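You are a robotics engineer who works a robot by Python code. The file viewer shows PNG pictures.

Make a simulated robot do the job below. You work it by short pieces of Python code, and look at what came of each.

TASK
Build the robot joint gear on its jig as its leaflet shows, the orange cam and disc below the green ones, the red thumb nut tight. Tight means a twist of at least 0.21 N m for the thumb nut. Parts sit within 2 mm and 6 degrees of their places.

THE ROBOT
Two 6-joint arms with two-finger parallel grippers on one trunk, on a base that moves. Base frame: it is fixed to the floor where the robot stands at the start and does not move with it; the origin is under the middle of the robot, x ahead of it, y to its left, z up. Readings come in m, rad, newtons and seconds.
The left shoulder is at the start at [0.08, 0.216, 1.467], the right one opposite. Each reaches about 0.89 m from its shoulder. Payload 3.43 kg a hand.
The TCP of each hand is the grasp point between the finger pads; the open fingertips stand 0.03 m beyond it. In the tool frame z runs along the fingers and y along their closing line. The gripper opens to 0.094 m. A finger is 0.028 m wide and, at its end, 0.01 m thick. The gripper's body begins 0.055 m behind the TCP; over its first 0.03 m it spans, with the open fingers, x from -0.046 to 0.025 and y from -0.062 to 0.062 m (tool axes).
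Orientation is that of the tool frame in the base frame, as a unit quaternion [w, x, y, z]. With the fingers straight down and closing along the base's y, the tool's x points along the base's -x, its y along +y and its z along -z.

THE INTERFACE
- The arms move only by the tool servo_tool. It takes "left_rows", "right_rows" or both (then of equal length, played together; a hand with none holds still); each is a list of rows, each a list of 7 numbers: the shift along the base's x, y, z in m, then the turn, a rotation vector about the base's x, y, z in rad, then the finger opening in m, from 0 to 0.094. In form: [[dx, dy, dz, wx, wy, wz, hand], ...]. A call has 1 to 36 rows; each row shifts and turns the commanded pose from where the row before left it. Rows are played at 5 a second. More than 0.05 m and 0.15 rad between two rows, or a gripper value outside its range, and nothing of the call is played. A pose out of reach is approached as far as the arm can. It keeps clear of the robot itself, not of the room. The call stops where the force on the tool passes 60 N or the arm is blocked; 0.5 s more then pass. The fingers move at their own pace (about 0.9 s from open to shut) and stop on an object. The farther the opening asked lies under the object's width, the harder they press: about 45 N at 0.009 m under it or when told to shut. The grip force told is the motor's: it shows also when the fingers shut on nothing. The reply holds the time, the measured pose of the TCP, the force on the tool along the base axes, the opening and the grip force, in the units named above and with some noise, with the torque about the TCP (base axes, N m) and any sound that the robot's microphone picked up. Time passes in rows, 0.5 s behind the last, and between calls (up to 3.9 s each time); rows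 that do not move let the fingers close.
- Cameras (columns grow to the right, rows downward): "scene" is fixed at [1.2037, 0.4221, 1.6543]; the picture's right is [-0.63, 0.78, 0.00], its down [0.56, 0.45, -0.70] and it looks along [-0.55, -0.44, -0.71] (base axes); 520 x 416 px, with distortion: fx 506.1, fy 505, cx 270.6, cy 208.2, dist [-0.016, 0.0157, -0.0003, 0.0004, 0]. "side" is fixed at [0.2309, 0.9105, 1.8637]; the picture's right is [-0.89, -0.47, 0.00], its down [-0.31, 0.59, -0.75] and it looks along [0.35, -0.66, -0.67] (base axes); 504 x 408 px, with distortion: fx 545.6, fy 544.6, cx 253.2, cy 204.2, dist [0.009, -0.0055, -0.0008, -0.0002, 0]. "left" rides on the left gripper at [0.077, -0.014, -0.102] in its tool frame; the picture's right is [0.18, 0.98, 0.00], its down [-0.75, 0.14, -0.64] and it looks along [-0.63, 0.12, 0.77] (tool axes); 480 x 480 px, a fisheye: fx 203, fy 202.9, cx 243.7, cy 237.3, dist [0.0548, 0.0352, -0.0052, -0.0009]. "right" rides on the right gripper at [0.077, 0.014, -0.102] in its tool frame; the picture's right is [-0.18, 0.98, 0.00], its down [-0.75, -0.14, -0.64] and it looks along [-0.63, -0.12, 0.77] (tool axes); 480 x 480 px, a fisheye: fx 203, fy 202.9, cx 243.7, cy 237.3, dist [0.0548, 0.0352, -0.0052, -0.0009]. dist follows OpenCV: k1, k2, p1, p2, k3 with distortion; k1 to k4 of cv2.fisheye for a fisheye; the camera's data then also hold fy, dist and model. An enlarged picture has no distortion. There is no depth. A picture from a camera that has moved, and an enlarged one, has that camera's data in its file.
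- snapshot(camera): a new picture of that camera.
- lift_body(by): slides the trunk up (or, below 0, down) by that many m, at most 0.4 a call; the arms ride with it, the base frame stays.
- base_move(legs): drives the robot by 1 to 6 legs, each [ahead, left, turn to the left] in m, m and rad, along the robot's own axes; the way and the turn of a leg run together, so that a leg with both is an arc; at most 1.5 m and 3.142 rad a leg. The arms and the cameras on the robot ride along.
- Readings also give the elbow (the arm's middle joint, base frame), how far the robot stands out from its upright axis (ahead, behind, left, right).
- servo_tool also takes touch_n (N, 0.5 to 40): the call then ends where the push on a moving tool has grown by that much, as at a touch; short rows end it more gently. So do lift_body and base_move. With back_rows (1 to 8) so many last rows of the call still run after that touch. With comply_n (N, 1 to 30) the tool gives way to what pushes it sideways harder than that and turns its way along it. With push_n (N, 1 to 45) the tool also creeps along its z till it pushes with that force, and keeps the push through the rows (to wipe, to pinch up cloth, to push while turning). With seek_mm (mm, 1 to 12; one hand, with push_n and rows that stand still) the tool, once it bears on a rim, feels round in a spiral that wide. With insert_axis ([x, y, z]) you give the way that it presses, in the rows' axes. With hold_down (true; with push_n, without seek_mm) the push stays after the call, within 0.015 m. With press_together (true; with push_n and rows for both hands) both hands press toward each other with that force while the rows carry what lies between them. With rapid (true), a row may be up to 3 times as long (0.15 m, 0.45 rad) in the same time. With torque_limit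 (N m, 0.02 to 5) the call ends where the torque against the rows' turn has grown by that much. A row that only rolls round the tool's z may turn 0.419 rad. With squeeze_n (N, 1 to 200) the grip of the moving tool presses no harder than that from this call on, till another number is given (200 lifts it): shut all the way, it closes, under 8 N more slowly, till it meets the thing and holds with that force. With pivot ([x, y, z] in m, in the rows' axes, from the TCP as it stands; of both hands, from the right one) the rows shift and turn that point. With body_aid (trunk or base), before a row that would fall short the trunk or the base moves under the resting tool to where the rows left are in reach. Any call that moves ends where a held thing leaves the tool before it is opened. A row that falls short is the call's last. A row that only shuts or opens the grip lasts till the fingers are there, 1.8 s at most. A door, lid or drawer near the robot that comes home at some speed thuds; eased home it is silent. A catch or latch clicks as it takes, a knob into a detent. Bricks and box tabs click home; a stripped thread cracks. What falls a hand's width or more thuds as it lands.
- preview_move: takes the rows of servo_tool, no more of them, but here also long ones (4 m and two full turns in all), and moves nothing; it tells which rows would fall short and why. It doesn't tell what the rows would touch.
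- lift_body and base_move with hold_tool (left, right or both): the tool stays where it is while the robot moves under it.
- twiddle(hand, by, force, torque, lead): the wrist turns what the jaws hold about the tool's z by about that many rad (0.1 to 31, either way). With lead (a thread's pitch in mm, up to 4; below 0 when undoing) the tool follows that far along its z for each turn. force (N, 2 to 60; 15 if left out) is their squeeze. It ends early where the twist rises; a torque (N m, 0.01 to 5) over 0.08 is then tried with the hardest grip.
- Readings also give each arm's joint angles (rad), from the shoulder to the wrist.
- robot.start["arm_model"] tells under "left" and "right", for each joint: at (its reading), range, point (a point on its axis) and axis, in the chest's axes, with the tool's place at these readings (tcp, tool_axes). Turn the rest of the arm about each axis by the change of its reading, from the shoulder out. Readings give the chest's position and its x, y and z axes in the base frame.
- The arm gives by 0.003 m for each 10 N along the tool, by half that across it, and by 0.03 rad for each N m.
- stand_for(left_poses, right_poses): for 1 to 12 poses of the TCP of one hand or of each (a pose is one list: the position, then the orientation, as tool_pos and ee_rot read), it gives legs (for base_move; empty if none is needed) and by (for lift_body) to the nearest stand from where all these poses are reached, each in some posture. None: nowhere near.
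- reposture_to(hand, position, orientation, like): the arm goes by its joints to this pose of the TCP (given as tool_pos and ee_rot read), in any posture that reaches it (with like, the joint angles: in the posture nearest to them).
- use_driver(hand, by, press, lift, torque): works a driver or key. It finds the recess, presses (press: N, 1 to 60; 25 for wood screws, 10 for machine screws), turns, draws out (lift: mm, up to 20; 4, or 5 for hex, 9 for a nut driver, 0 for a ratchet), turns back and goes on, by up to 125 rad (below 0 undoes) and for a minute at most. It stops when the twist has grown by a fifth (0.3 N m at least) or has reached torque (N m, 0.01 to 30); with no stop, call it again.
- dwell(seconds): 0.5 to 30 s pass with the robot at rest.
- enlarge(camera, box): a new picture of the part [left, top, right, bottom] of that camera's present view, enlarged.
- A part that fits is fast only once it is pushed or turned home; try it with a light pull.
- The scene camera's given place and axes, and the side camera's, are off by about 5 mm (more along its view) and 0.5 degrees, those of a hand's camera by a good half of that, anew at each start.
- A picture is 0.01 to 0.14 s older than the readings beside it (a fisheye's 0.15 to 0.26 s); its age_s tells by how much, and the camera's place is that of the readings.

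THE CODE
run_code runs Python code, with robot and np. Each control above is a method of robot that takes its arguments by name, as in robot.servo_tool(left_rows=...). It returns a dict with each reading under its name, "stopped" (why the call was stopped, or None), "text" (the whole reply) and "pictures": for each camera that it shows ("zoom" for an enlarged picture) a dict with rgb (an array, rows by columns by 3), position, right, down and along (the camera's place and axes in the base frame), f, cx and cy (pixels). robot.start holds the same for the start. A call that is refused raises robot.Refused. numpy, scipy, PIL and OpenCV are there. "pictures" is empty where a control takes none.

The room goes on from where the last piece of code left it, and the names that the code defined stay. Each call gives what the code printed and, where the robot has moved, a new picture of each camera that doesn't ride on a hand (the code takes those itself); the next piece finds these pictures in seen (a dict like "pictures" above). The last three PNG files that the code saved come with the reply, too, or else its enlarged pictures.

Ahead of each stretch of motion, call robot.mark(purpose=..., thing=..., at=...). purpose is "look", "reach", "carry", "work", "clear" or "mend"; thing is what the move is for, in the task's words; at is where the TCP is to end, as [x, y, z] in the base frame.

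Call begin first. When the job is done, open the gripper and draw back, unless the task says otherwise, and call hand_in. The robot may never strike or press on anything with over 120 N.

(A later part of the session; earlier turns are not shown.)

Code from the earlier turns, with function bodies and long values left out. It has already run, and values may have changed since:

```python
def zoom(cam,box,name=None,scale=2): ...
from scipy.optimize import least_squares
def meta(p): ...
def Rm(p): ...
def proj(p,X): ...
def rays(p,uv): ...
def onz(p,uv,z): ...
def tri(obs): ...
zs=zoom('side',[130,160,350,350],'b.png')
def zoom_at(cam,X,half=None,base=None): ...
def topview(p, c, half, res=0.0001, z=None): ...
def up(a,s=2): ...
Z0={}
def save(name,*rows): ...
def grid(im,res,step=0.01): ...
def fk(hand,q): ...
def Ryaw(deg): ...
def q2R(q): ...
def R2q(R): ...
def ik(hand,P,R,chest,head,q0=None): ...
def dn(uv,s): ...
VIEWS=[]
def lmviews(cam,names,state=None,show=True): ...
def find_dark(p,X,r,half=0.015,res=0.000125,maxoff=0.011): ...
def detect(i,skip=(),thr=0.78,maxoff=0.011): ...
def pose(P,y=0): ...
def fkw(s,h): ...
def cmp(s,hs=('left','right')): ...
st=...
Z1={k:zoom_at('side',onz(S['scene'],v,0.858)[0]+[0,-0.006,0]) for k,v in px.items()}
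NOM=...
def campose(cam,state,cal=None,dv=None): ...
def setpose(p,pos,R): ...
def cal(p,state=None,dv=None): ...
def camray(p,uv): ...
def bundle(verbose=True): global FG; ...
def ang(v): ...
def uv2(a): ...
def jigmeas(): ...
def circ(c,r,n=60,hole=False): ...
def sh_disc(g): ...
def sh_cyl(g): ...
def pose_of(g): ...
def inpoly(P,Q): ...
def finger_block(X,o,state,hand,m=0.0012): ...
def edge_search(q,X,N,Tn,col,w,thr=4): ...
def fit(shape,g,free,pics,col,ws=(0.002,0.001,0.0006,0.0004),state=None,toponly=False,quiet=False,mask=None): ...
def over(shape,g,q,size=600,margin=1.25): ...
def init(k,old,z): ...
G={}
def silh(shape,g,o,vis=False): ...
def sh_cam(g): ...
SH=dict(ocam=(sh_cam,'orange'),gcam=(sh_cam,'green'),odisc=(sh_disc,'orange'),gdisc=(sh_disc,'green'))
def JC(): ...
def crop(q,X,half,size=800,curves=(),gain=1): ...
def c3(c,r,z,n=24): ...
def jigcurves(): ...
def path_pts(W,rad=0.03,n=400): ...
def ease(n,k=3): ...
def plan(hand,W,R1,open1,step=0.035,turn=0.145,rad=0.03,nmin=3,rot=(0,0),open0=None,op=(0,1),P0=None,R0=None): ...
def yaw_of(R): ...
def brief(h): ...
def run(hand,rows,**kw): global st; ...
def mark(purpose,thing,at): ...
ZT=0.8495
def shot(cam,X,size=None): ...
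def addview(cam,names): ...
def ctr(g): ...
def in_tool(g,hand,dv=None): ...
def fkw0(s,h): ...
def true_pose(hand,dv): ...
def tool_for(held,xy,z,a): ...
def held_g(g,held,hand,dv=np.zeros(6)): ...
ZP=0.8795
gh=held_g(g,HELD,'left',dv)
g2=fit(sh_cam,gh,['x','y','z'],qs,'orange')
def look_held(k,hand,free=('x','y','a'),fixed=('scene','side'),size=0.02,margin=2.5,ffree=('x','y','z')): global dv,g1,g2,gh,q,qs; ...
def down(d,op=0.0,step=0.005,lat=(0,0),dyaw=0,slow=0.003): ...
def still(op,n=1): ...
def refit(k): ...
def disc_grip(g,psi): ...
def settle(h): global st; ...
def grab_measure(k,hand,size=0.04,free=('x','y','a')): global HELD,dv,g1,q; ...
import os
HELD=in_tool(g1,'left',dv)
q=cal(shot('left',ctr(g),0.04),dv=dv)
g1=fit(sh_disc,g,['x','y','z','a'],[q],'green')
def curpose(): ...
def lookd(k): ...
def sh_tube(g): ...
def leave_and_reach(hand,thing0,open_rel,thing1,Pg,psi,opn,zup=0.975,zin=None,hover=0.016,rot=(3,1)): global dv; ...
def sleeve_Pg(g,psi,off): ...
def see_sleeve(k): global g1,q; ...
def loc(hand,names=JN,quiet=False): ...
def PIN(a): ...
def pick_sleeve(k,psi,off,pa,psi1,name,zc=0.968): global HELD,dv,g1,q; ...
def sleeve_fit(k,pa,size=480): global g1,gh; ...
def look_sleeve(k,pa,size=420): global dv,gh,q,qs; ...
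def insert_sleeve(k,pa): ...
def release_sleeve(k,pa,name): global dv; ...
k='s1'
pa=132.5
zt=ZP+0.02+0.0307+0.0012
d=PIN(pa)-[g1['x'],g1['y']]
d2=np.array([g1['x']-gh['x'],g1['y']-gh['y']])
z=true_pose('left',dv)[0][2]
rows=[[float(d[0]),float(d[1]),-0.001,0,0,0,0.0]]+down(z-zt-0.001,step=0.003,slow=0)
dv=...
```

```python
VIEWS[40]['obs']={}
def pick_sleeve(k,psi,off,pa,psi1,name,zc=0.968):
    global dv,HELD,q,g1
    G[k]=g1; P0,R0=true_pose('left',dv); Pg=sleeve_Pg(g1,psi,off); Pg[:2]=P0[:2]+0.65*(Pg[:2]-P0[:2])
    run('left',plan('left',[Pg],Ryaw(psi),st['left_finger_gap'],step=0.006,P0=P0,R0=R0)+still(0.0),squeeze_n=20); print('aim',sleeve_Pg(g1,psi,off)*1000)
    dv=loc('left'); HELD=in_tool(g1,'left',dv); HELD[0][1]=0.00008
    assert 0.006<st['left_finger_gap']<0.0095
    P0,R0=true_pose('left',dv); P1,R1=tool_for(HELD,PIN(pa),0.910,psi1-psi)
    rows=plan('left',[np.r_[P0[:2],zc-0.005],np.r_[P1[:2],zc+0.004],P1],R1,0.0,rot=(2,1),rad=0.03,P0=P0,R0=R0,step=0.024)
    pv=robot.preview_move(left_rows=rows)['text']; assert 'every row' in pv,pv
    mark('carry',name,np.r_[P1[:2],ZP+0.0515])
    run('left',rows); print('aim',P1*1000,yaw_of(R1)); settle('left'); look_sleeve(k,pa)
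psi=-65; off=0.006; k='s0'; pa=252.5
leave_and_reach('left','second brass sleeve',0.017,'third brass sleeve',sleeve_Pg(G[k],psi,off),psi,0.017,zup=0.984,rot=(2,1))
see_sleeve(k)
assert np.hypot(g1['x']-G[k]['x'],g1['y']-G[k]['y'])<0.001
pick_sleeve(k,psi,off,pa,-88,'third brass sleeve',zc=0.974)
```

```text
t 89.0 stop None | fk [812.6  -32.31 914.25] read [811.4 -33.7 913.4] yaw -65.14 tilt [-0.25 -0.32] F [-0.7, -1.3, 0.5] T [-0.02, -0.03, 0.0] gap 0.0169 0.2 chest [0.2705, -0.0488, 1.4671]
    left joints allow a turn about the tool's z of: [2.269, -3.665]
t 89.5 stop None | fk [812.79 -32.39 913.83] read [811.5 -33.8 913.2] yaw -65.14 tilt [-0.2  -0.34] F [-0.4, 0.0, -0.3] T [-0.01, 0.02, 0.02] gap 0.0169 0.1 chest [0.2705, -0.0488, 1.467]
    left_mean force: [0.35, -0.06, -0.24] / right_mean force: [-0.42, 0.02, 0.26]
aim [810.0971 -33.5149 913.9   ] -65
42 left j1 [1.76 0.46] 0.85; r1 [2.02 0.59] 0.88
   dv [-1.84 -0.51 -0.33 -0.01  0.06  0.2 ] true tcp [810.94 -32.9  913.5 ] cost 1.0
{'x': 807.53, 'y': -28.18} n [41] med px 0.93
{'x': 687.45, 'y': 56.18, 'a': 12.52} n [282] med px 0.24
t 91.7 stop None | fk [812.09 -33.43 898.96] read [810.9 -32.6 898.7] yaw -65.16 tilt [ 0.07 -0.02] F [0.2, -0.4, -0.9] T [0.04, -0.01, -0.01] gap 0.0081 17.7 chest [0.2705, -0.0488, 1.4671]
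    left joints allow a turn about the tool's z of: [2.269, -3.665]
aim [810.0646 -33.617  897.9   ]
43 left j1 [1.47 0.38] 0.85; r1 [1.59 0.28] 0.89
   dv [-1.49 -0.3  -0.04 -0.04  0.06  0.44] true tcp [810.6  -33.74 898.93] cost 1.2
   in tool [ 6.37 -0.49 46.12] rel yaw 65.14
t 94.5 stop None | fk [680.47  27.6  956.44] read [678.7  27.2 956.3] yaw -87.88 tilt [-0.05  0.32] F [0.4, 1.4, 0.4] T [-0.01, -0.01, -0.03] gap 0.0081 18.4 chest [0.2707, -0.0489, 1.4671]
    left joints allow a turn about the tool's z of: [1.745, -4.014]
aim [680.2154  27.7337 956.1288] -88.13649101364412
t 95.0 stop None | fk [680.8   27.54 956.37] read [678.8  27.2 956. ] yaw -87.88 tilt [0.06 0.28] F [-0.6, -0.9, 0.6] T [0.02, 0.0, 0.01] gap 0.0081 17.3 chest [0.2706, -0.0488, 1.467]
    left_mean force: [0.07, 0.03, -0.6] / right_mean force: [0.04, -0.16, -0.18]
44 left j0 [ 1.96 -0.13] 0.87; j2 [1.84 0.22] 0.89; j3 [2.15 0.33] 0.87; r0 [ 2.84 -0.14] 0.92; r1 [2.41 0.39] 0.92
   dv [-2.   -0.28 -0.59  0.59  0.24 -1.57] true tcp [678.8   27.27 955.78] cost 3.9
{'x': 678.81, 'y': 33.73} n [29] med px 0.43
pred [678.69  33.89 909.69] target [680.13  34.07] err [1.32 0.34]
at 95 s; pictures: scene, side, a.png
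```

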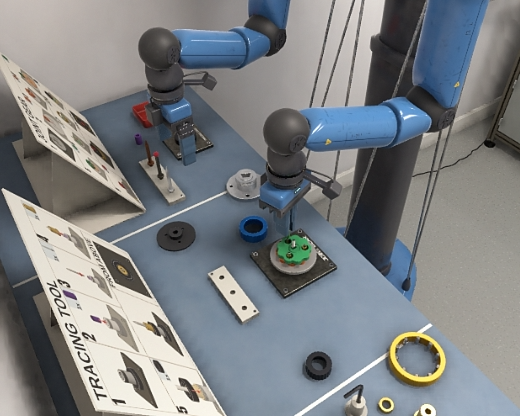

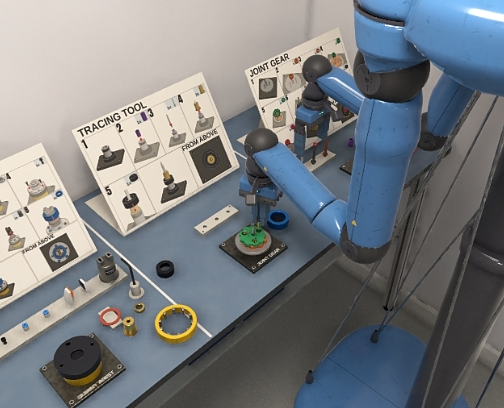

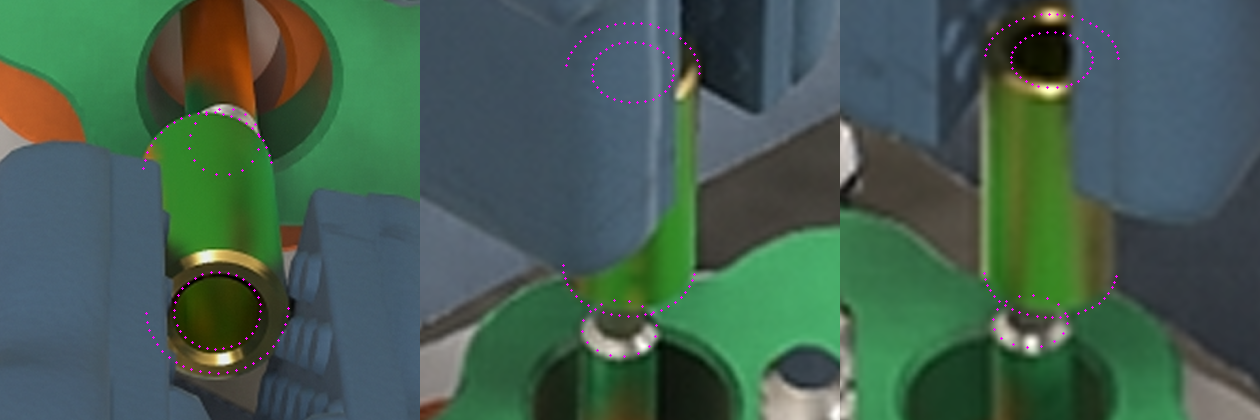

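```python
d=PIN(pa)-[g1['x'],g1['y']]
run('left',[[float(d[0]*0.7),float(d[1]*0.7),-0.0015,0,0,0,0.0]]); settle('left'); look_sleeve(k,pa)
d=PIN(pa)-[g1['x'],g1['y']]; assert np.linalg.norm(d)<0.0008
z=true_pose('left',dv)[0][2]
run('left',[[float(d[0]*0.7),float(d[1]*0.7),-0.001,0,0,0,0.0]]+down(z-zt-0.001,step=0.003,slow=0),touch_n=7); print('aim z',zt*1000)
if st['stopped'] is None and abs(st['left_contact_force'][2])<3:
    release_sleeve(k,pa,'third brass sleeve')
else:
    settle('left'); look_sleeve(k,pa)
```

```text
t 95.4 stop None | fk [681.18  28.3  954.51] read [680.9  27.2 954.4] yaw -87.94 tilt [-0.1   0.34] F [0.0, 0.4, -0.2] T [-0.01, 0.01, 0.01] gap 0.0081 17.7 chest [0.2705, -0.0488, 1.467]
    left joints allow a turn about the tool's z of: [1.745, -4.014]
t 95.9 stop None | fk [680.75  27.5  954.21] read [680.3  26.3 953.7] yaw -87.88 tilt [-0.04  0.32] F [0.1, 0.1, 0.2] T [0.03, 0.0, 0.01] gap 0.0081 17.5 chest [0.2705, -0.0488, 1.467]
    left_mean force: [-0.01, 0.04, 0.03] / right_mean force: [-0.14, -0.2, -0.11]
45 left j0 [ 0.58 -0.25] 0.87; j2 [ 0.37 -0.29] 0.90; j3 [ 0.19 -0.06] 0.87; r0 [0.42 0.24] 0.93; r1 [0.04 0.09] 0.93
   dv [-0.52  0.17  0.31  0.35 -0.26 -1.51] true tcp [680.23  27.67 954.52] cost 2.8
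{'x': 680.18, 'y': 34.15} n [29] med px 0.24
pred [680.06  34.32 908.43] target [680.13  34.07] err [-0.06 -0.08]
t 98.1 stop None | fk [681.34  27.58 930.52] read [680.7  28.4 930.3] yaw -88.08 tilt [-0.1   0.35] F [-0.9, -0.1, -0.1] T [-0.01, 0.06, -0.04] gap 0.0081 17.7 chest [0.2705, -0.0488, 1.467]
    left joints allow a turn about the tool's z of: [1.745, -4.014]
aim z 931.3999999999999
t 98.7 stop None | fk [681.96  27.98 931.  ] read [680.7  28.5 930.5] yaw -88.00 tilt [0.16 0.06] F [-0.4, 0.4, -0.4] T [-0.02, 0.02, -0.03] gap 0.0171 0.1 chest [0.2704, -0.0488, 1.4671]
    left_mean force: [-0.2, -0.29, -0.13] / right_mean force: [-0.14, 0.06, 0.3] / left joints allow a turn about the tool's z of: [1.745, -4.014]
t 99.2 stop None | fk [681.96  27.98 931.  ] read [680.7  28.5 930.5] yaw -87.88 tilt [0.16 0.06] F [-0.4, 0.0, -0.4] T [-0.02, -0.04, 0.01] gap 0.0171 0.0 chest [0.2704, -0.0488, 1.4671]
    left_mean force: [-0.02, 0.29, -0.22] / right_mean force: [-0.11, -0.32, 0.69]
46 left j0 [1.35 0.14] 0.87; j2 [1.26 0.39] 0.89; j3 [1.4  0.52] 0.87; r0 [1.93 0.25] 0.92; r1 [1.5  0.62] 0.91
   dv [-1.4  -0.45 -0.29  0.55 -0.03 -1.42] true tcp [680.56  27.52 930.71] cost 3.2
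at 99 s; pictures: scene, side, a.png
```

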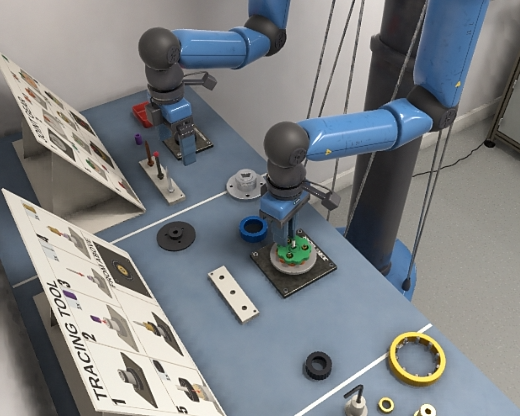

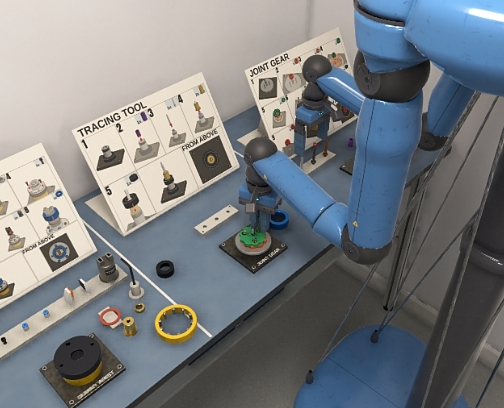

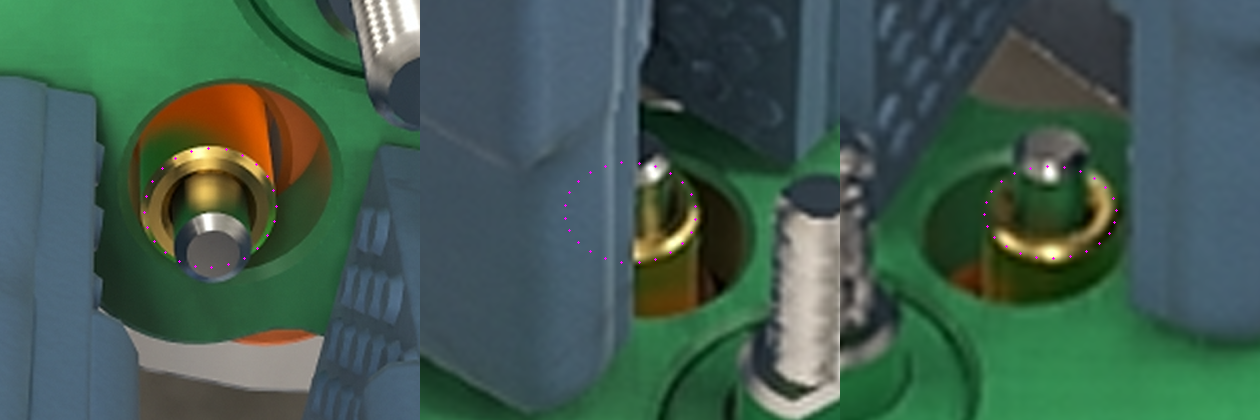

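```python
SH['ring']=(sh_tube,'yellow')
def ring_angle(g,pics,a0,show=False):
    # match the flat pin tops (small discs) round the ring
    T_,R=pose_of(dict(g,a=0)); out=[]
    def pts(a,r,z,Rp):
        t=np.linspace(0,2*np.pi,24,endpoint=False); N=np.tile(np.c_[np.cos(t),np.sin(t),0*t],(10,1))
        C=np.repeat(np.array([np.r_[Rp*uv2(a+36*i),z] for i in range(10)]),24,0)
        return (C+r*N)@R.T+T_,N@R.T
    x=np.array([a0,0.0022,0.0189,0.03575])
    for w in(0.0007,0.0004,0.0003):
        D=[]
        for q in pics:
            X,N=pts(*x); e,n,sc,ok=edge_search(q,X,N,np.cross([0,0,1],N),None,w)
            if q.get('state'):
                for hd in NOM: ok&=~finger_block(X,q['position'],q['state'],hd)
            D.append((e,n,ok))
        f=lambda x:np.r_[np.concatenate([((proj(q,pts(*x)[0])-e)*n).sum(1)[ok] for q,(e,n,ok) in zip(pics,D)])]
        x=least_squares(f,x,x_scale=[1,5e-4,5e-4,5e-4],loss='cauchy',f_scale=0.7).x
    print('ring pins a %.2f'%x[0],(x[1:]*1000).round(2),[int(d[2].sum()) for d in D]); return x[0],pts(*x)[0]
a,_=ring_angle(G['ring'],[cal(Z0['ring']),cal(Z1['ring'])],25.25); G['ring']['a']=a
g=G['ring']; psi=-111; Pg=np.array([g['x'],g['y'],ZT+0.0307+0.006])
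leave_and_reach('left','third brass sleeve',0.017,'yellow pin ring',Pg,psi,0.094,zup=0.984,hover=0.019,zin=0.955)
q=cal(shot('left',ctr(g),0.055),dv=dv); g1=fit(sh_tube,g,['x','y','z'],[q],'yellow'); in_tool(g1,'left',dv)
a,X=ring_angle(g1,[q],g['a'])
qs=[shot(c,ctr(G['gdisc'])) for c in('scene',)]; G['gdisc']=fit(sh_disc,G['gdisc'],['x','y','a'],qs[:1],'green')
save('a.png',[crop(q,ctr(g1),0.058,700,[X,silh(sh_tube,g1,q['position'])]),crop(qs[0],ctr(G['gdisc']),0.042,700)])
```

```text
ring pins a 25.26 [ 2.53 19.81 36.07] [221, 226]
t 102.8 stop None | fk [727.02 348.65 905.92] read [725.7 348.3 906. ] yaw -111.16 tilt [-0.25 -0.01] F [0.6, 0.1, 0.0] T [0.0, 0.0, 0.03] gap 0.094 0.0 chest [0.2704, -0.049, 1.4671]
    left joints allow a turn about the tool's z of: [0.349, -5.411]
t 103.3 stop None | fk [726.94 348.71 905.99] read [726.  348.4 906.2] yaw -111.10 tilt [-0.21  0.01] F [-0.6, 0.2, -1.0] T [-0.01, 0.01, -0.02] gap 0.094 0.0 chest [0.2705, -0.0488, 1.467]
    left_mean force: [0.01, -0.03, 0.07] / right_mean force: [-0.11, -0.29, -0.08]
aim [726.2284 347.6506 905.2   ] -111
47 left 
   no landmark
{'x': 725.93, 'y': 347.51, 'z': 849.94} n [234] med px 0.01
   in tool [-1.1   0.06 56.15] rel yaw 136.36
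ring pins a 25.29 [ 2.52 19.84 36.06] [232]
{'x': 687.46, 'y': 56.17, 'a': 12.52} n [282] med px 0.24
at 103 s; pictures: scene, side, a.png
```

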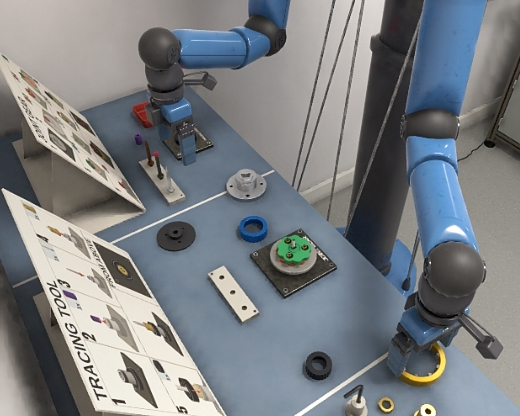

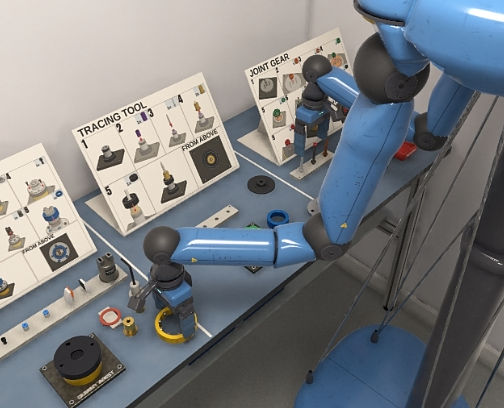

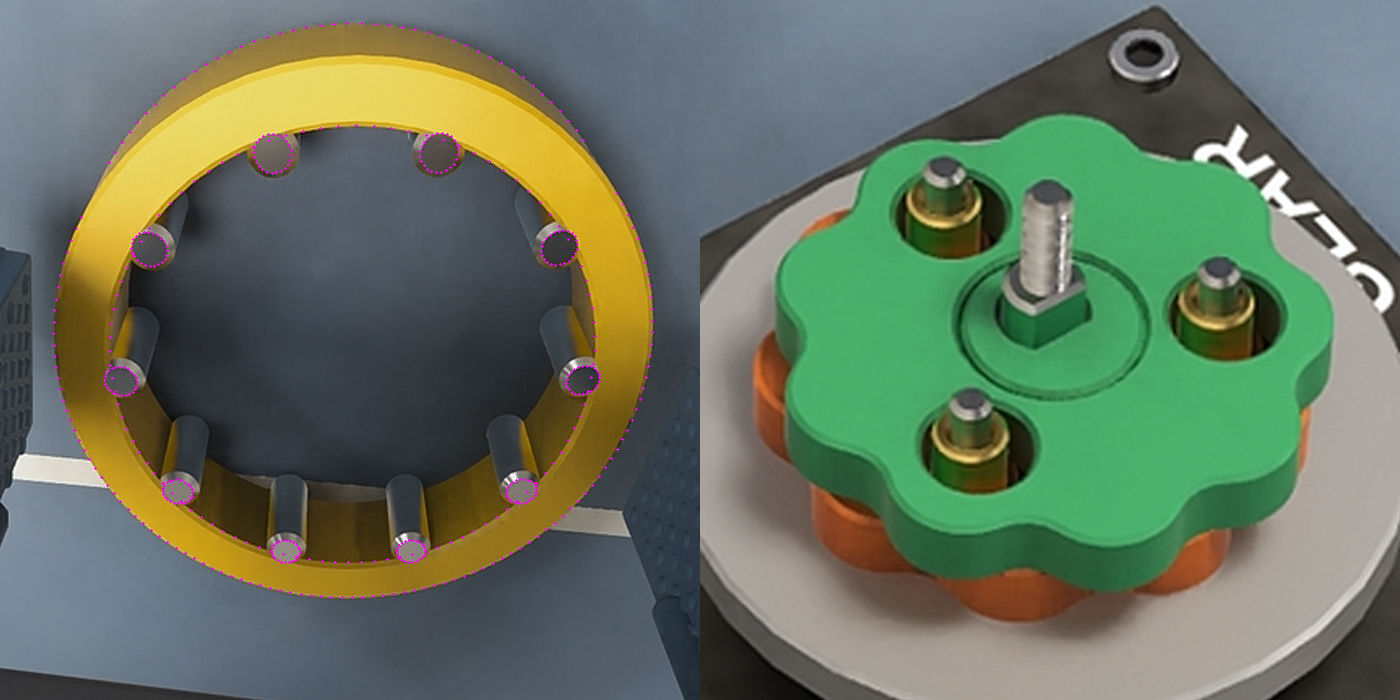

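```python
G['ring']=dict(g1,a=25.28)
run('left',down(0.0193,op=0.094,step=0.003,slow=0,lat=0.0006*uv2(psi)),touch_n=5)
assert st['stopped'] is None and abs(st['left_contact_force'][2])<4
run('left',still(0.0),squeeze_n=30); settle('left')
dv=loc('left'); q=cal(shot('left',ctr(G['ring']),0.055),dv=dv); g1=fit(sh_tube,G['ring'],['x','y','z'],[q],'yellow')
a,X=ring_angle(g1,[q],g1['a']); g1['a']=a; HELD=in_tool(g1,'left',dv)
save('a.png',[crop(q,ctr(g1),0.058,500,[X,silh(sh_tube,g1,q['position'])])])
```

```text
t 105.0 stop None | fk [727.45 347.29 886.45] read [727.2 347.  885.2] yaw -111.11 tilt [-0.21  0.01] F [0.2, -0.3, -0.8] T [-0.02, -0.01, 0.01] gap 0.094 0.1 chest [0.2706, -0.0486, 1.467]
    left joints allow a turn about the tool's z of: [0.349, -5.411]
t 105.8 stop None | fk [727.49 346.78 885.99] read [727.5 347.  885. ] yaw -111.11 tilt [-0.14 -0.08] F [0.1, -0.7, 0.1] T [0.0, -0.03, -0.02] gap 0.0906 26.9 chest [0.2704, -0.0488, 1.4671]
    left_mean force: [0.06, -0.06, 0.36] / right_mean force: [0.12, -0.24, -0.16] / left joints allow a turn about the tool's z of: [0.349, -5.411]
t 106.3 stop None | fk [727.49 346.78 885.99] read [727.5 347.  885. ] yaw -111.11 tilt [-0.14 -0.08] F [-0.5, -0.4, 1.3] T [0.08, 0.02, 0.0] gap 0.0906 26.4 chest [0.2704, -0.0488, 1.4671]
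    left_mean force: [-0.33, 0.2, 0.73] / right_mean force: [0.07, 0.06, 0.28]
48 left 
   no landmark
{'x': 727.67, 'y': 347.35, 'z': 849.28} n [189] med px 0.01
ring pins a 25.11 [ 2.52 19.79 36.06] [230]
   in tool [ 0.58  0.06 36.21] rel yaw 136.22
at 106 s; pictures: scene, side, a.png
```

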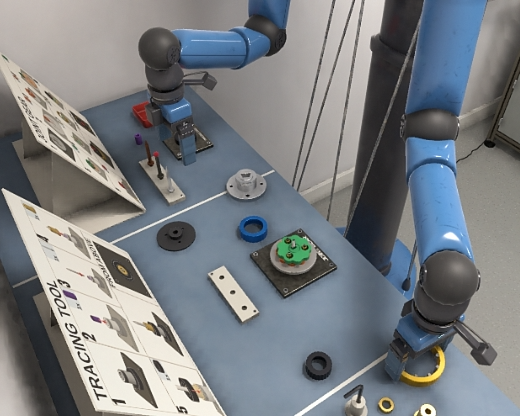

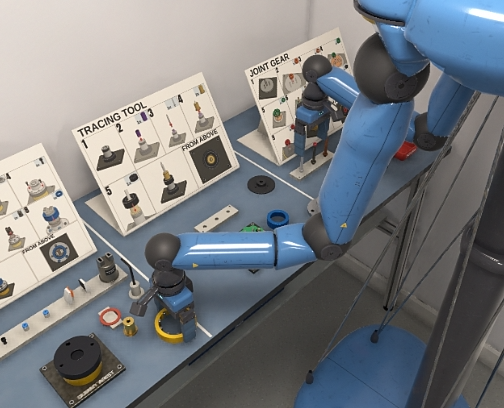

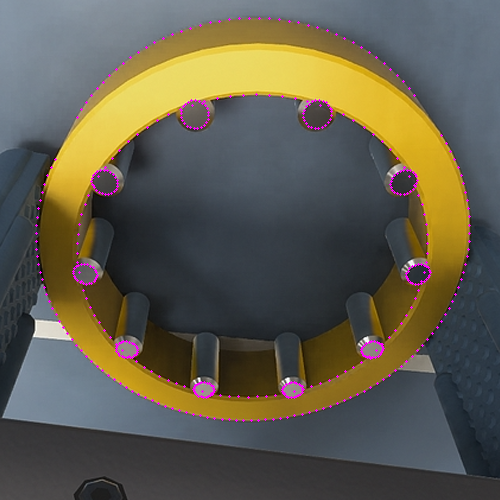

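```python
P0,R0=true_pose('left',dv); P1,R1=tool_for(HELD,JC()[:2],0.9055,36.5)
rows=plan('left',[np.r_[P0[:2],0.965],np.r_[P1[:2],0.986],P1],R1,0.0,rot=(2,2),rad=0.035,P0=P0,R0=R0,step=0.03)
print((P0+np.cumsum(np.array(rows)[:,:3],0)).round(3)[-7:])
pv=robot.preview_move(left_rows=rows)['text']; assert 'every row' in pv,pv
mark('carry','yellow pin ring',tool_for(HELD,JC()[:2],ZP,36.5)[0])
run('left',rows); print('aim',P1*1000,yaw_of(R1)); settle('left')
def look_ring():
    look_held('ring','left',free=('x','y','z'),size=0.055,margin=1.2,ffree=('x','y','z','tx','ty'))
    g1['a']=ring_angle(g1,[q],g1['a'])[0]; g2['a']=ring_angle(g2,qs,g2['a'])[0]
    print('cur',curpose()*[1000,1000,1000,1],'target',JC()[:2]*1000)
look_ring()
```

```text
[[0.702 0.163 0.978]
 [0.698 0.135 0.98 ]
 [0.694 0.107 0.982]
 [0.69  0.079 0.984]
 [0.687 0.057 0.969]
 [0.686 0.054 0.951]
 [0.686 0.054 0.942]]
t 109.9 stop None | fk [684.59  54.55 942.2 ] read [684.4  54.2 941.6] yaw -99.71 tilt [-0.11  0.03] F [0.5, 0.0, -1.0] T [-0.03, -0.02, 0.0] gap 0.0906 26.9 chest [0.2708, -0.0486, 1.4671]
    left joints allow a turn about the tool's z of: [1.571, -4.363]
aim [686.3598  53.6087 941.7108] -99.71848763588915
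t 110.4 stop None | fk [684.65  54.83 942.16] read [684.3  54.3 941.8] yaw -99.68 tilt [-0.07  0.14] F [0.7, -0.1, -0.2] T [0.01, 0.01, -0.01] gap 0.0906 27.1 chest [0.2707, -0.0487, 1.467]
    left_mean force: [0.17, -0.19, -0.96] / right_mean force: [0.63, 0.12, 0.1]
49 left j1 [1.09 0.72] 0.31; j2 [0.51 0.7 ] 0.85; j3 [0.19 0.81] 0.88; r1 [-0.17  0.89] 0.93
   dv [-0.43 -0.67  0.63 -0.04 -0.16 -0.02] true tcp [684.23  54.16 942.79] cost 0.7
pred [684.34  54.81 906.58] 36.53 tilt [ 0.25 -0.05]
{'x': 684.33, 'y': 54.82, 'z': 906.54} n [169] med px 0.02
   in tool [ 0.59  0.05 36.25] rel yaw 136.22
{'x': 684.23, 'y': 54.95, 'z': 906.48, 'tx': 0.12, 'ty': -0.19} n [112, 135] med px 0.22
ring pins a 36.51 [ 2.51 19.8  36.06] [226]
ring pins a 36.51 [ 2.52 19.86 36.03] [129, 149]
cur [684.2787  54.8854 906.5098  36.5079] target [686.4425  54.0986]
at 110 s; pictures: scene, side, a.png
```

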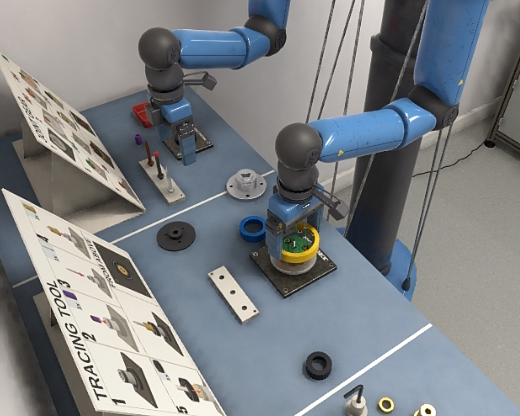

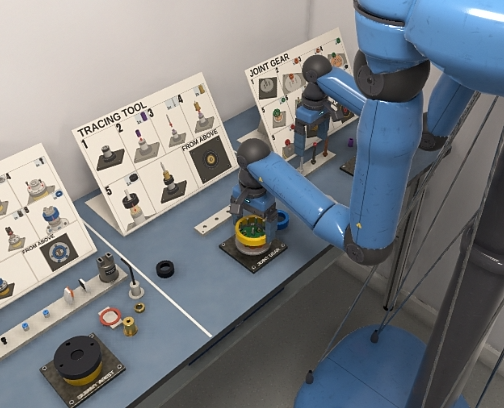

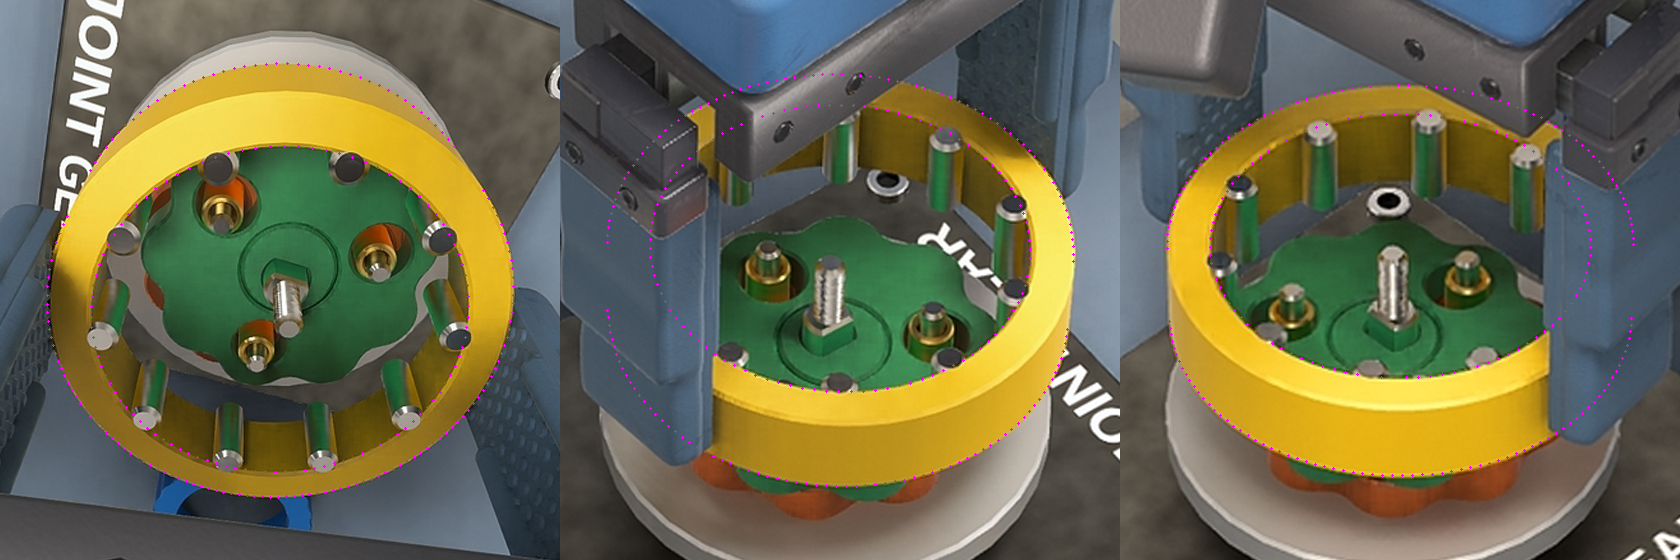

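```python
tg=JC()[:2]+[0.0001,0.0001]
cur=curpose(); d=tg-cur[:2]
run('left',[[float(d[0]*0.4),float(d[1]*0.4),float(0.902-cur[2])/2,0,0,0,0.0]]*2); settle('left'); look_ring()
cur=curpose(); d=tg-cur[:2]; assert np.linalg.norm(d)<0.0009
run('left',[[float(d[0]*0.7),float(d[1]*0.7),-0.001,0,0,float(np.radians(36.55-cur[3])*0.7),0.0]]+down(cur[2]-0.001-ZP+0.0006,step=0.003),touch_n=8); settle('left'); look_ring()
```

```text
t 111.1 stop None | fk [688.83  54.9  937.54] read [687.9  55.  936.8] yaw -99.57 tilt [0.03 0.11] F [0.1, 0.3, -0.9] T [-0.01, -0.02, 0.0] gap 0.0906 27.2 chest [0.2708, -0.0487, 1.467]
    left joints allow a turn about the tool's z of: [1.571, -4.363]
t 111.6 stop None | fk [688.85  54.75 937.89] read [687.9  55.  937.1] yaw -99.57 tilt [0.09 0.09] F [-0.7, 0.7, -0.4] T [0.01, 0.0, 0.0] gap 0.0906 26.4 chest [0.2706, -0.0488, 1.467]
    left_mean force: [-0.07, 0.16, -1.24] / right_mean force: [-0.13, 0.27, -0.2]
50 left j1 [ 7.69 10.47] 0.00; j2 [1.32 0.76] 0.85; j3 [1.6  0.87] 0.86; r1 [1.7  1.02] 0.92
   dv [-1.48 -0.88 -0.32 -0.09 -0.08 -1.05] true tcp [687.37  53.88 937.58] cost 2.7
pred [687.59  54.49 901.37] 36.59 tilt [ 0.2  -0.22]
{'x': 687.59, 'y': 54.49, 'z': 901.3} n [181] med px 0.02
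   in tool [ 0.58  0.07 36.28] rel yaw 136.22
{'x': 687.54, 'y': 54.45, 'z': 901.39, 'tx': 0.03, 'ty': -0.22} n [113, 140] med px 0.22
ring pins a 36.58 [ 2.52 19.81 36.07] [230]
ring pins a 36.52 [ 2.52 19.87 36.01] [127, 149]
cur [687.5678  54.4662 901.3471  36.5495] target [686.4425  54.0986]
Traceback (most recent call last):
  File "code53", line 5, in <module>
    cur=curpose(); d=tg-cur[:2]; assert np.linalg.norm(d)<0.0009
                                        ^^^^^^^^^^^^^^^^^^^^^^^^
AssertionError
at 112 s; pictures: scene, side, a.png
```

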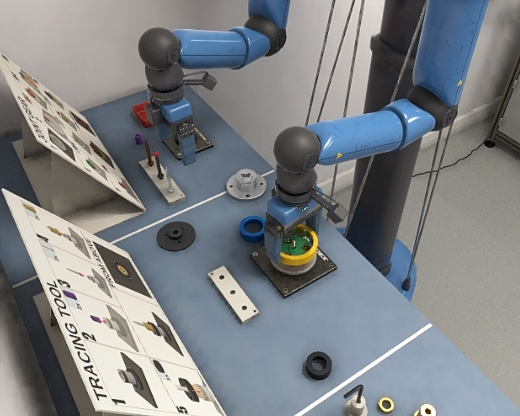

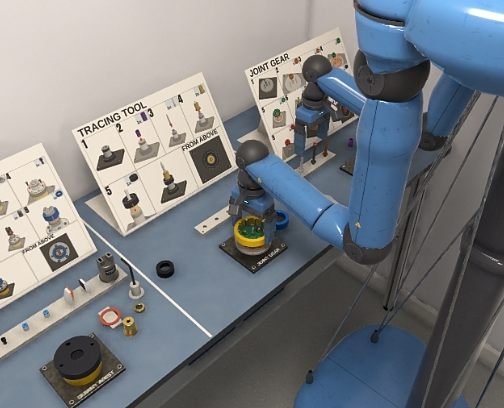

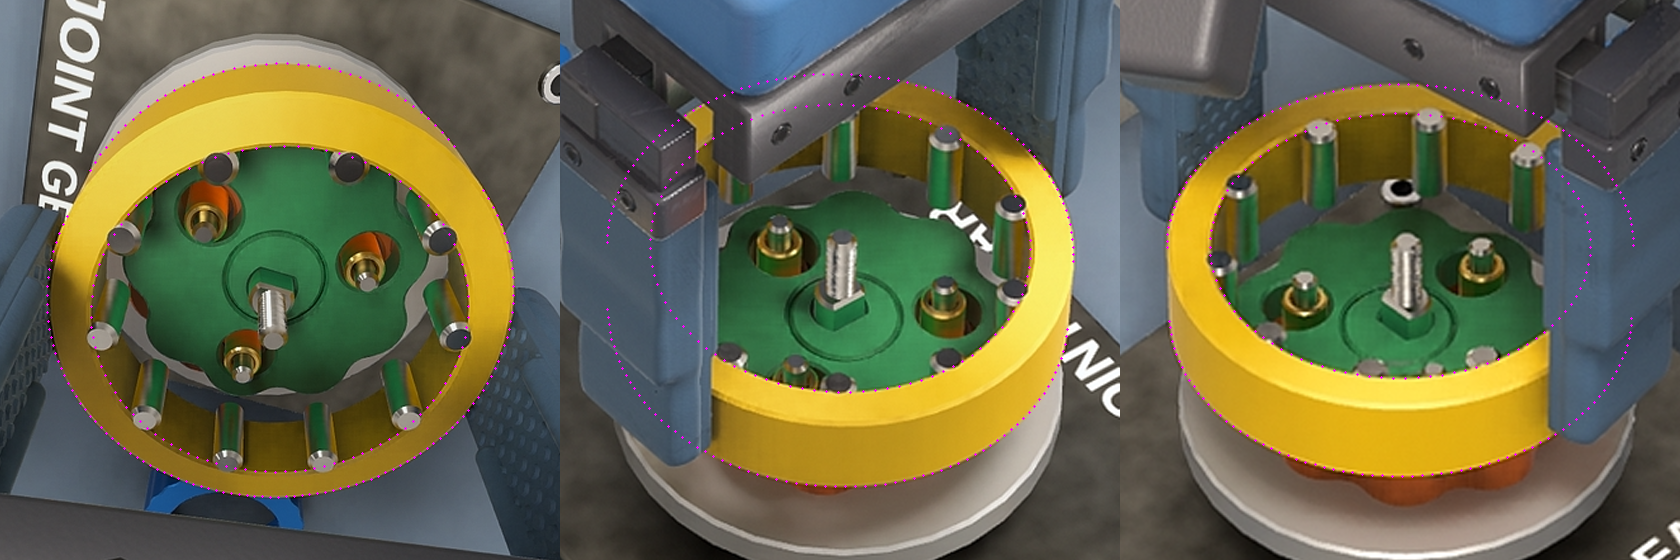

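```python
run('left',[[float(d[0]*0.7),float(d[1]*0.7),-0.0005,0,0,0,0.0],[0,0,-0.0015,0,0,0,0.0]]+down(cur[2]-0.002-ZP+0.0006,step=0.003),touch_n=8); settle('left'); look_ring()
```

```text
t 114.0 stop None | fk [686.96  53.16 916.24] read [686.6  53.4 916.2] yaw -99.65 tilt [ 0.02 -0.  ] F [0.8, 1.0, 0.8] T [-0.08, 0.05, 0.01] gap 0.0906 26.6 chest [0.2704, -0.0486, 1.4671]
    left joints allow a turn about the tool's z of: [1.571, -4.363]
t 114.5 stop None | fk [686.57  52.71 916.13] read [686.6  53.4 916.2] yaw -99.73 tilt [-0.13 -0.07] F [0.7, -0.3, 0.7] T [-0.05, 0.05, -0.01] gap 0.0906 26.8 chest [0.2705, -0.0488, 1.467]
    left_mean force: [0.48, 0.61, 1.12] / right_mean force: [0.0, -0.39, 0.33]
51 left j1 [13.4  12.77] 0.00; j2 [ 0.98 -0.12] 0.85; j3 [ 1.01 -0.28] 0.87; r1 [ 0.89 -0.33] 0.91
   dv [-0.93  0.21 -0.01 -0.02 -0.03  0.67] true tcp [685.64  52.92 916.12] cost 1.3
pred [685.71  53.43 879.91] 36.53 tilt [0.04 0.01]
{'x': 685.71, 'y': 53.45, 'z': 879.89} n [190] med px 0.02
   in tool [ 0.59  0.06 36.23] rel yaw 136.22
{'x': 685.67, 'y': 53.4, 'z': 879.83, 'tx': -0.08, 'ty': 0.02} n [113, 138] med px 0.23
ring pins a 36.50 [ 2.52 19.8  36.07] [232]
ring pins a 36.53 [ 2.57 19.97 35.94] [127, 134]
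cur [685.6927  53.4255 879.8564  36.5111] target [686.4425  54.0986]
at 114 s; pictures: scene, side, a.png
```

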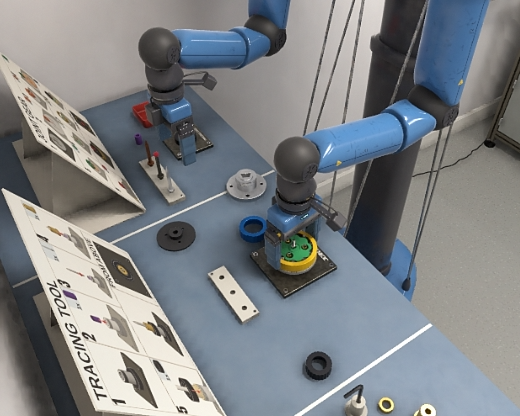

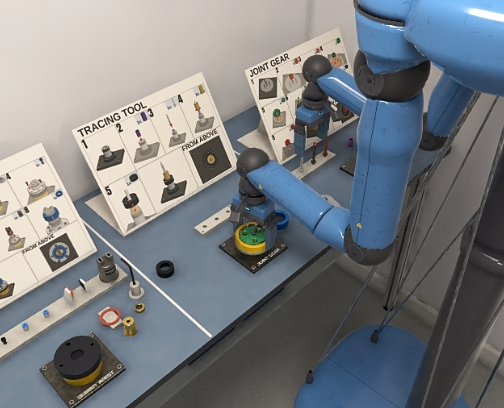

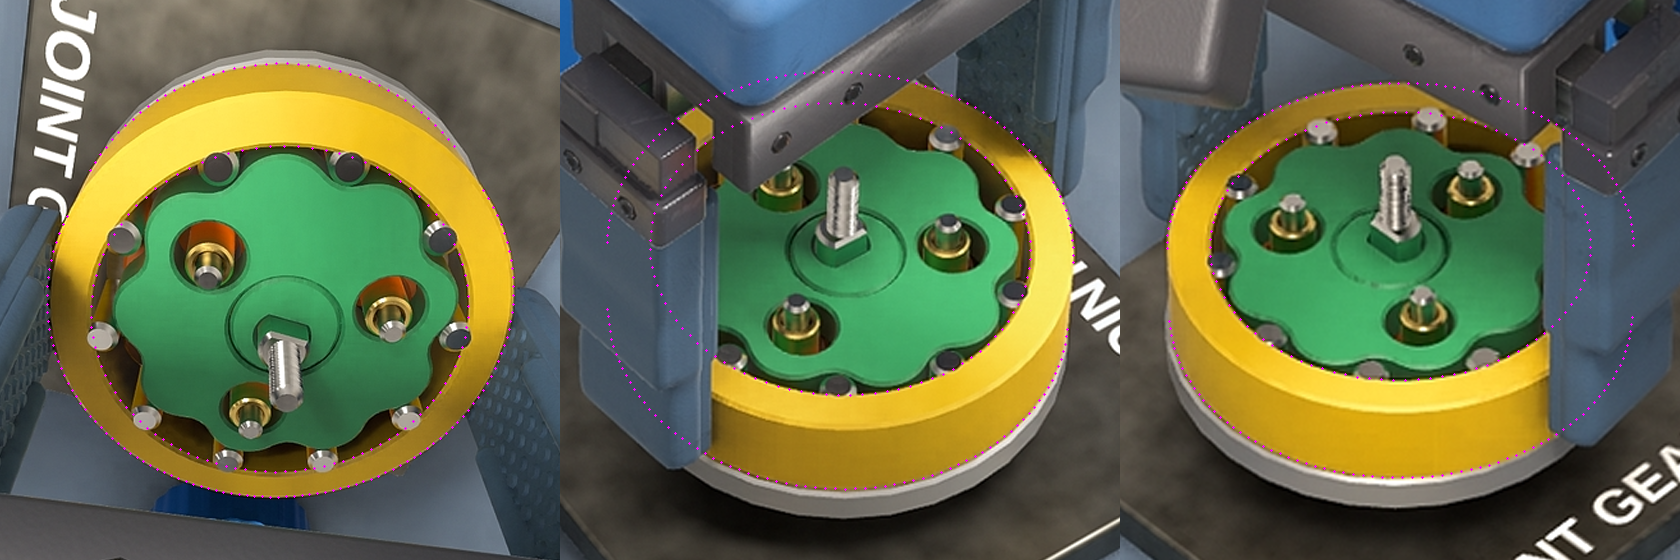

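```python
d=JC()[:2]-curpose()[:2]
run('left',[[float(d[0]*0.65),float(d[1]*0.65),0,0,0,0,0.0]])
mark('clear','yellow pin ring',[0.686,0.054,0.97])
run('left',still(0.094)); settle('left'); look_ring()
dv_left=dv
os.remove('a.png')
cv_=[shot(c,[0.785,-0.18,0.857],0.05) for c in('scene','side','right')]
nv_=[shot(c,[0.448,-0.615,0.865],0.03) for c in('scene','side')]
save('b.png',[crop(x,[0.785,-0.18,0.857],0.046,500,gain=1.6) for x in cv_],[up(x['rgb'],1.2) for x in nv_]+[over(sh_tube,g1,q,480,1.2)])
```

```text
t 115.0 stop None | fk [686.4   53.24 915.72] read [687.   53.6 916.2] yaw -99.73 tilt [-0.22 -0.03] F [-1.1, -0.5, 1.3] T [-0.13, 0.06, -0.05] gap 0.0906 26.1 chest [0.27, -0.0489, 1.4671]
    left joints allow a turn about the tool's z of: [1.571, -4.363]
t 115.7 stop None | fk [687.06  53.15 914.49] read [686.6  53.9 915. ] yaw -99.73 tilt [-0.08 -0.08] F [0.3, 0.4, 0.5] T [0.03, -0.04, -0.01] gap 0.0939 0.1 chest [0.2706, -0.0489, 1.467]
    left_mean force: [0.04, 0.27, 1.24] / right_mean force: [-0.02, -0.14, -0.12] / left joints allow a turn about the tool's z of: [1.571, -4.363]
t 116.2 stop None | fk [687.11  53.2  914.47] read [686.6  54.  915.1] yaw -99.73 tilt [-0.08 -0.09] F [-0.8, -0.1, -0.2] T [-0.04, 0.02, 0.03] gap 0.0939 0.0 chest [0.2707, -0.0488, 1.467]
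    left_mean force: [0.04, 0.03, -0.02] / right_mean force: [-0.14, -0.13, -0.18]
52 left j1 [14.19 11.61] 0.00; j2 [1.14 0.08] 0.84; j3 [0.94 0.14] 0.87; r1 [0.82 0.16] 0.92
   dv [-1.07 -0.06  0.28 -0.01  0.05  0.  ] true tcp [686.04  53.13 914.75] cost 0.5
pred [686.14  53.63 878.54] 36.49 tilt [ 0.02 -0.03]
{'x': 686.05, 'y': 53.61, 'z': 879.77} n [200] med px 0.24
   in tool [ 0.54 -0.02 34.98] rel yaw 136.22
{'x': 686.07, 'y': 53.46, 'z': 879.73, 'tx': -0.14, 'ty': 0.06} n [116, 145] med px 0.20
ring pins a 36.47 [ 2.52 19.81 36.08] [227]
ring pins a 36.51 [ 2.58 19.96 35.95] [128, 131]
cur [686.0587  53.5368 879.7475  36.4908] target [686.4425  54.0986]
at 116 s; pictures: scene, side, b.png
```

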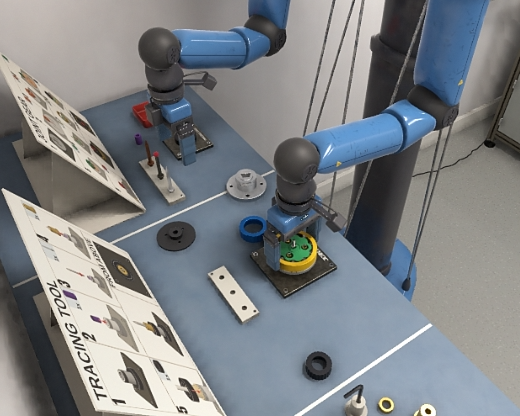

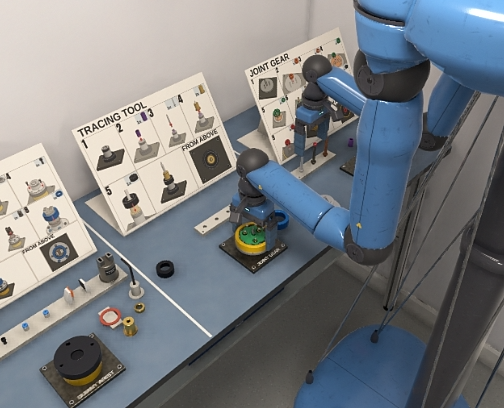

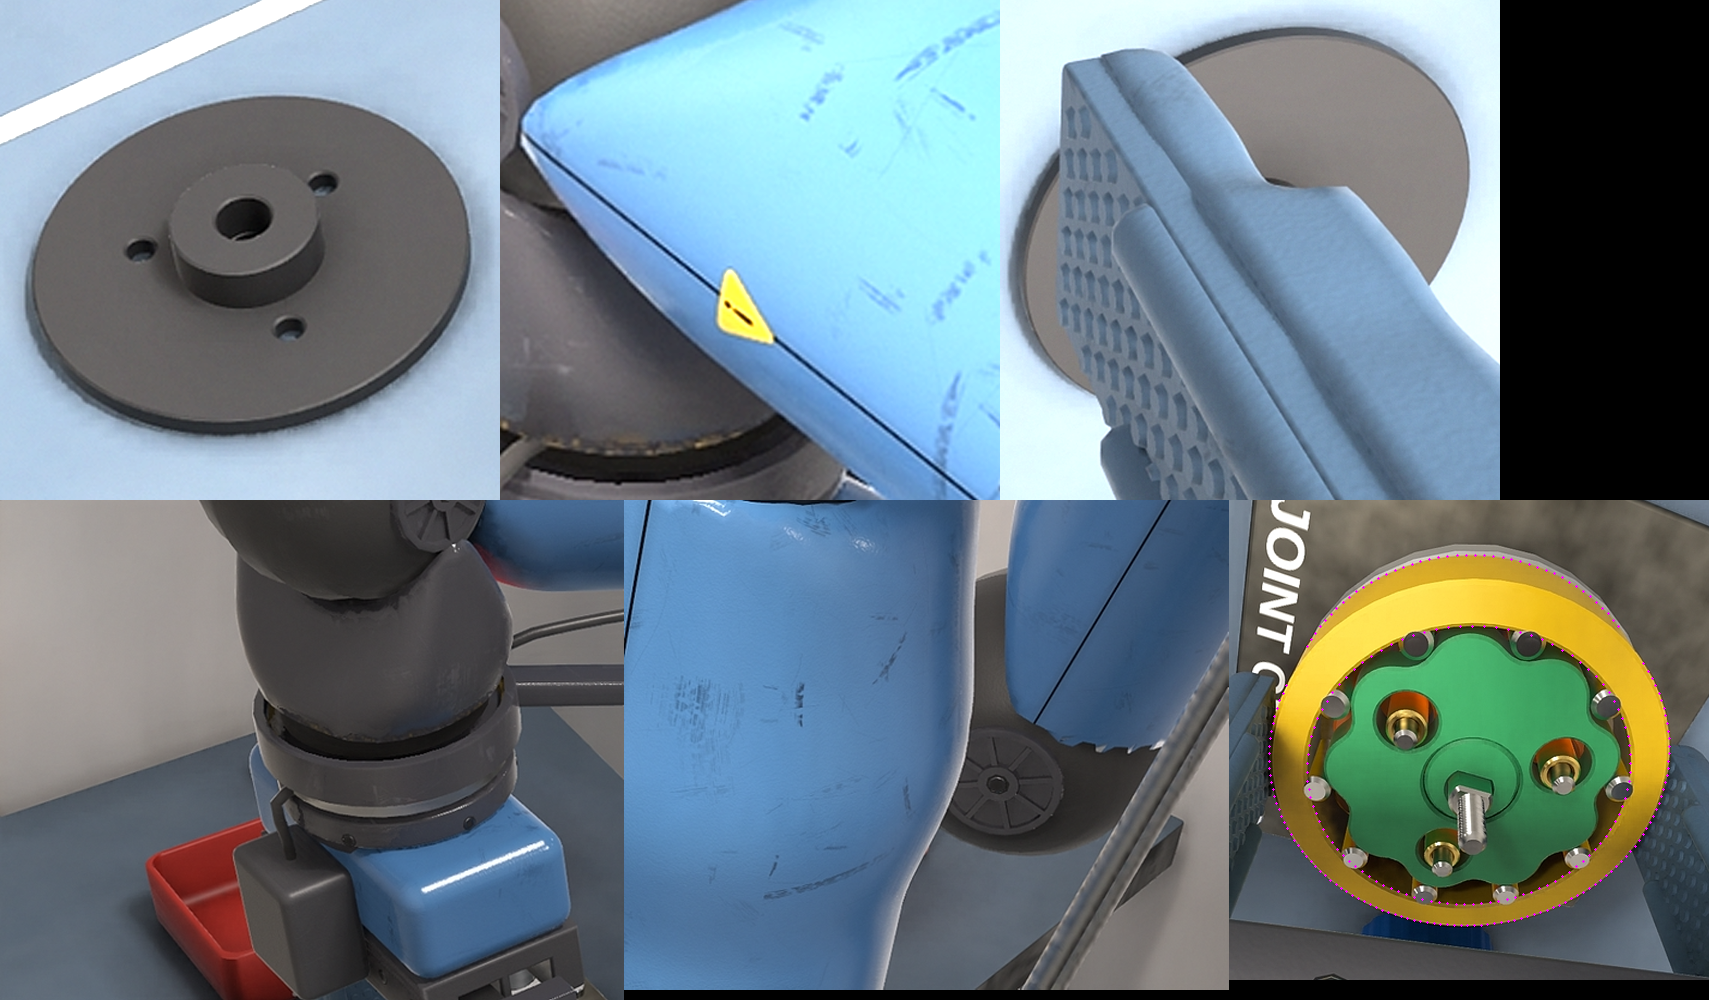

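```python
G['ring']=dict(g1)
def sh_cover(g): return [circ((0,0),g['r'],120)+(False,)]
SH['cover']=(sh_cover,'black')
zs['cam']='side'
g=dict(x=0.7845,y=-0.1805,z=ZT,a=66.2,h=0.0035,r=0.041,c=0.0005)
pics=[cv_[0],cal(zs),cv_[2]]
g=fit(sh_cover,g,['x','y','r'],pics[:2],'black',ws=(0.004,0.002,0.001)); g=fit(sh_cover,g,['x','y','r','h'],pics[:2],'black',ws=(0.001,0.0006)); G['cover']=g
def bright(im,lo=20,hi=130): return np.clip((im.astype(float)-lo)*255/(hi-lo),0,255).astype(np.uint8)
c=np.array([g['x'],g['y'],ZT+g['h']])
save('a.png',[grid(bright(topview(x,c,0.03,0.000075)),0.000075,0.005) for x in pics[:2]])
for x in pics[:2]: print('shift per mm of height',(c-x['position'])[:2]/(x['position'][2]-c[2]))
```

```text
{'x': 784.23, 'y': -182.33, 'r': 41.82} n [120, 120] med px 0.47
{'x': 784.15, 'y': -181.44, 'r': 41.0, 'h': 5.12} n [116, 120] med px 0.25
shift per mm of height [-0.5251 -0.7512]
shift per mm of height [ 0.5501 -1.0843]
at 116 s; pictures: a.png
```

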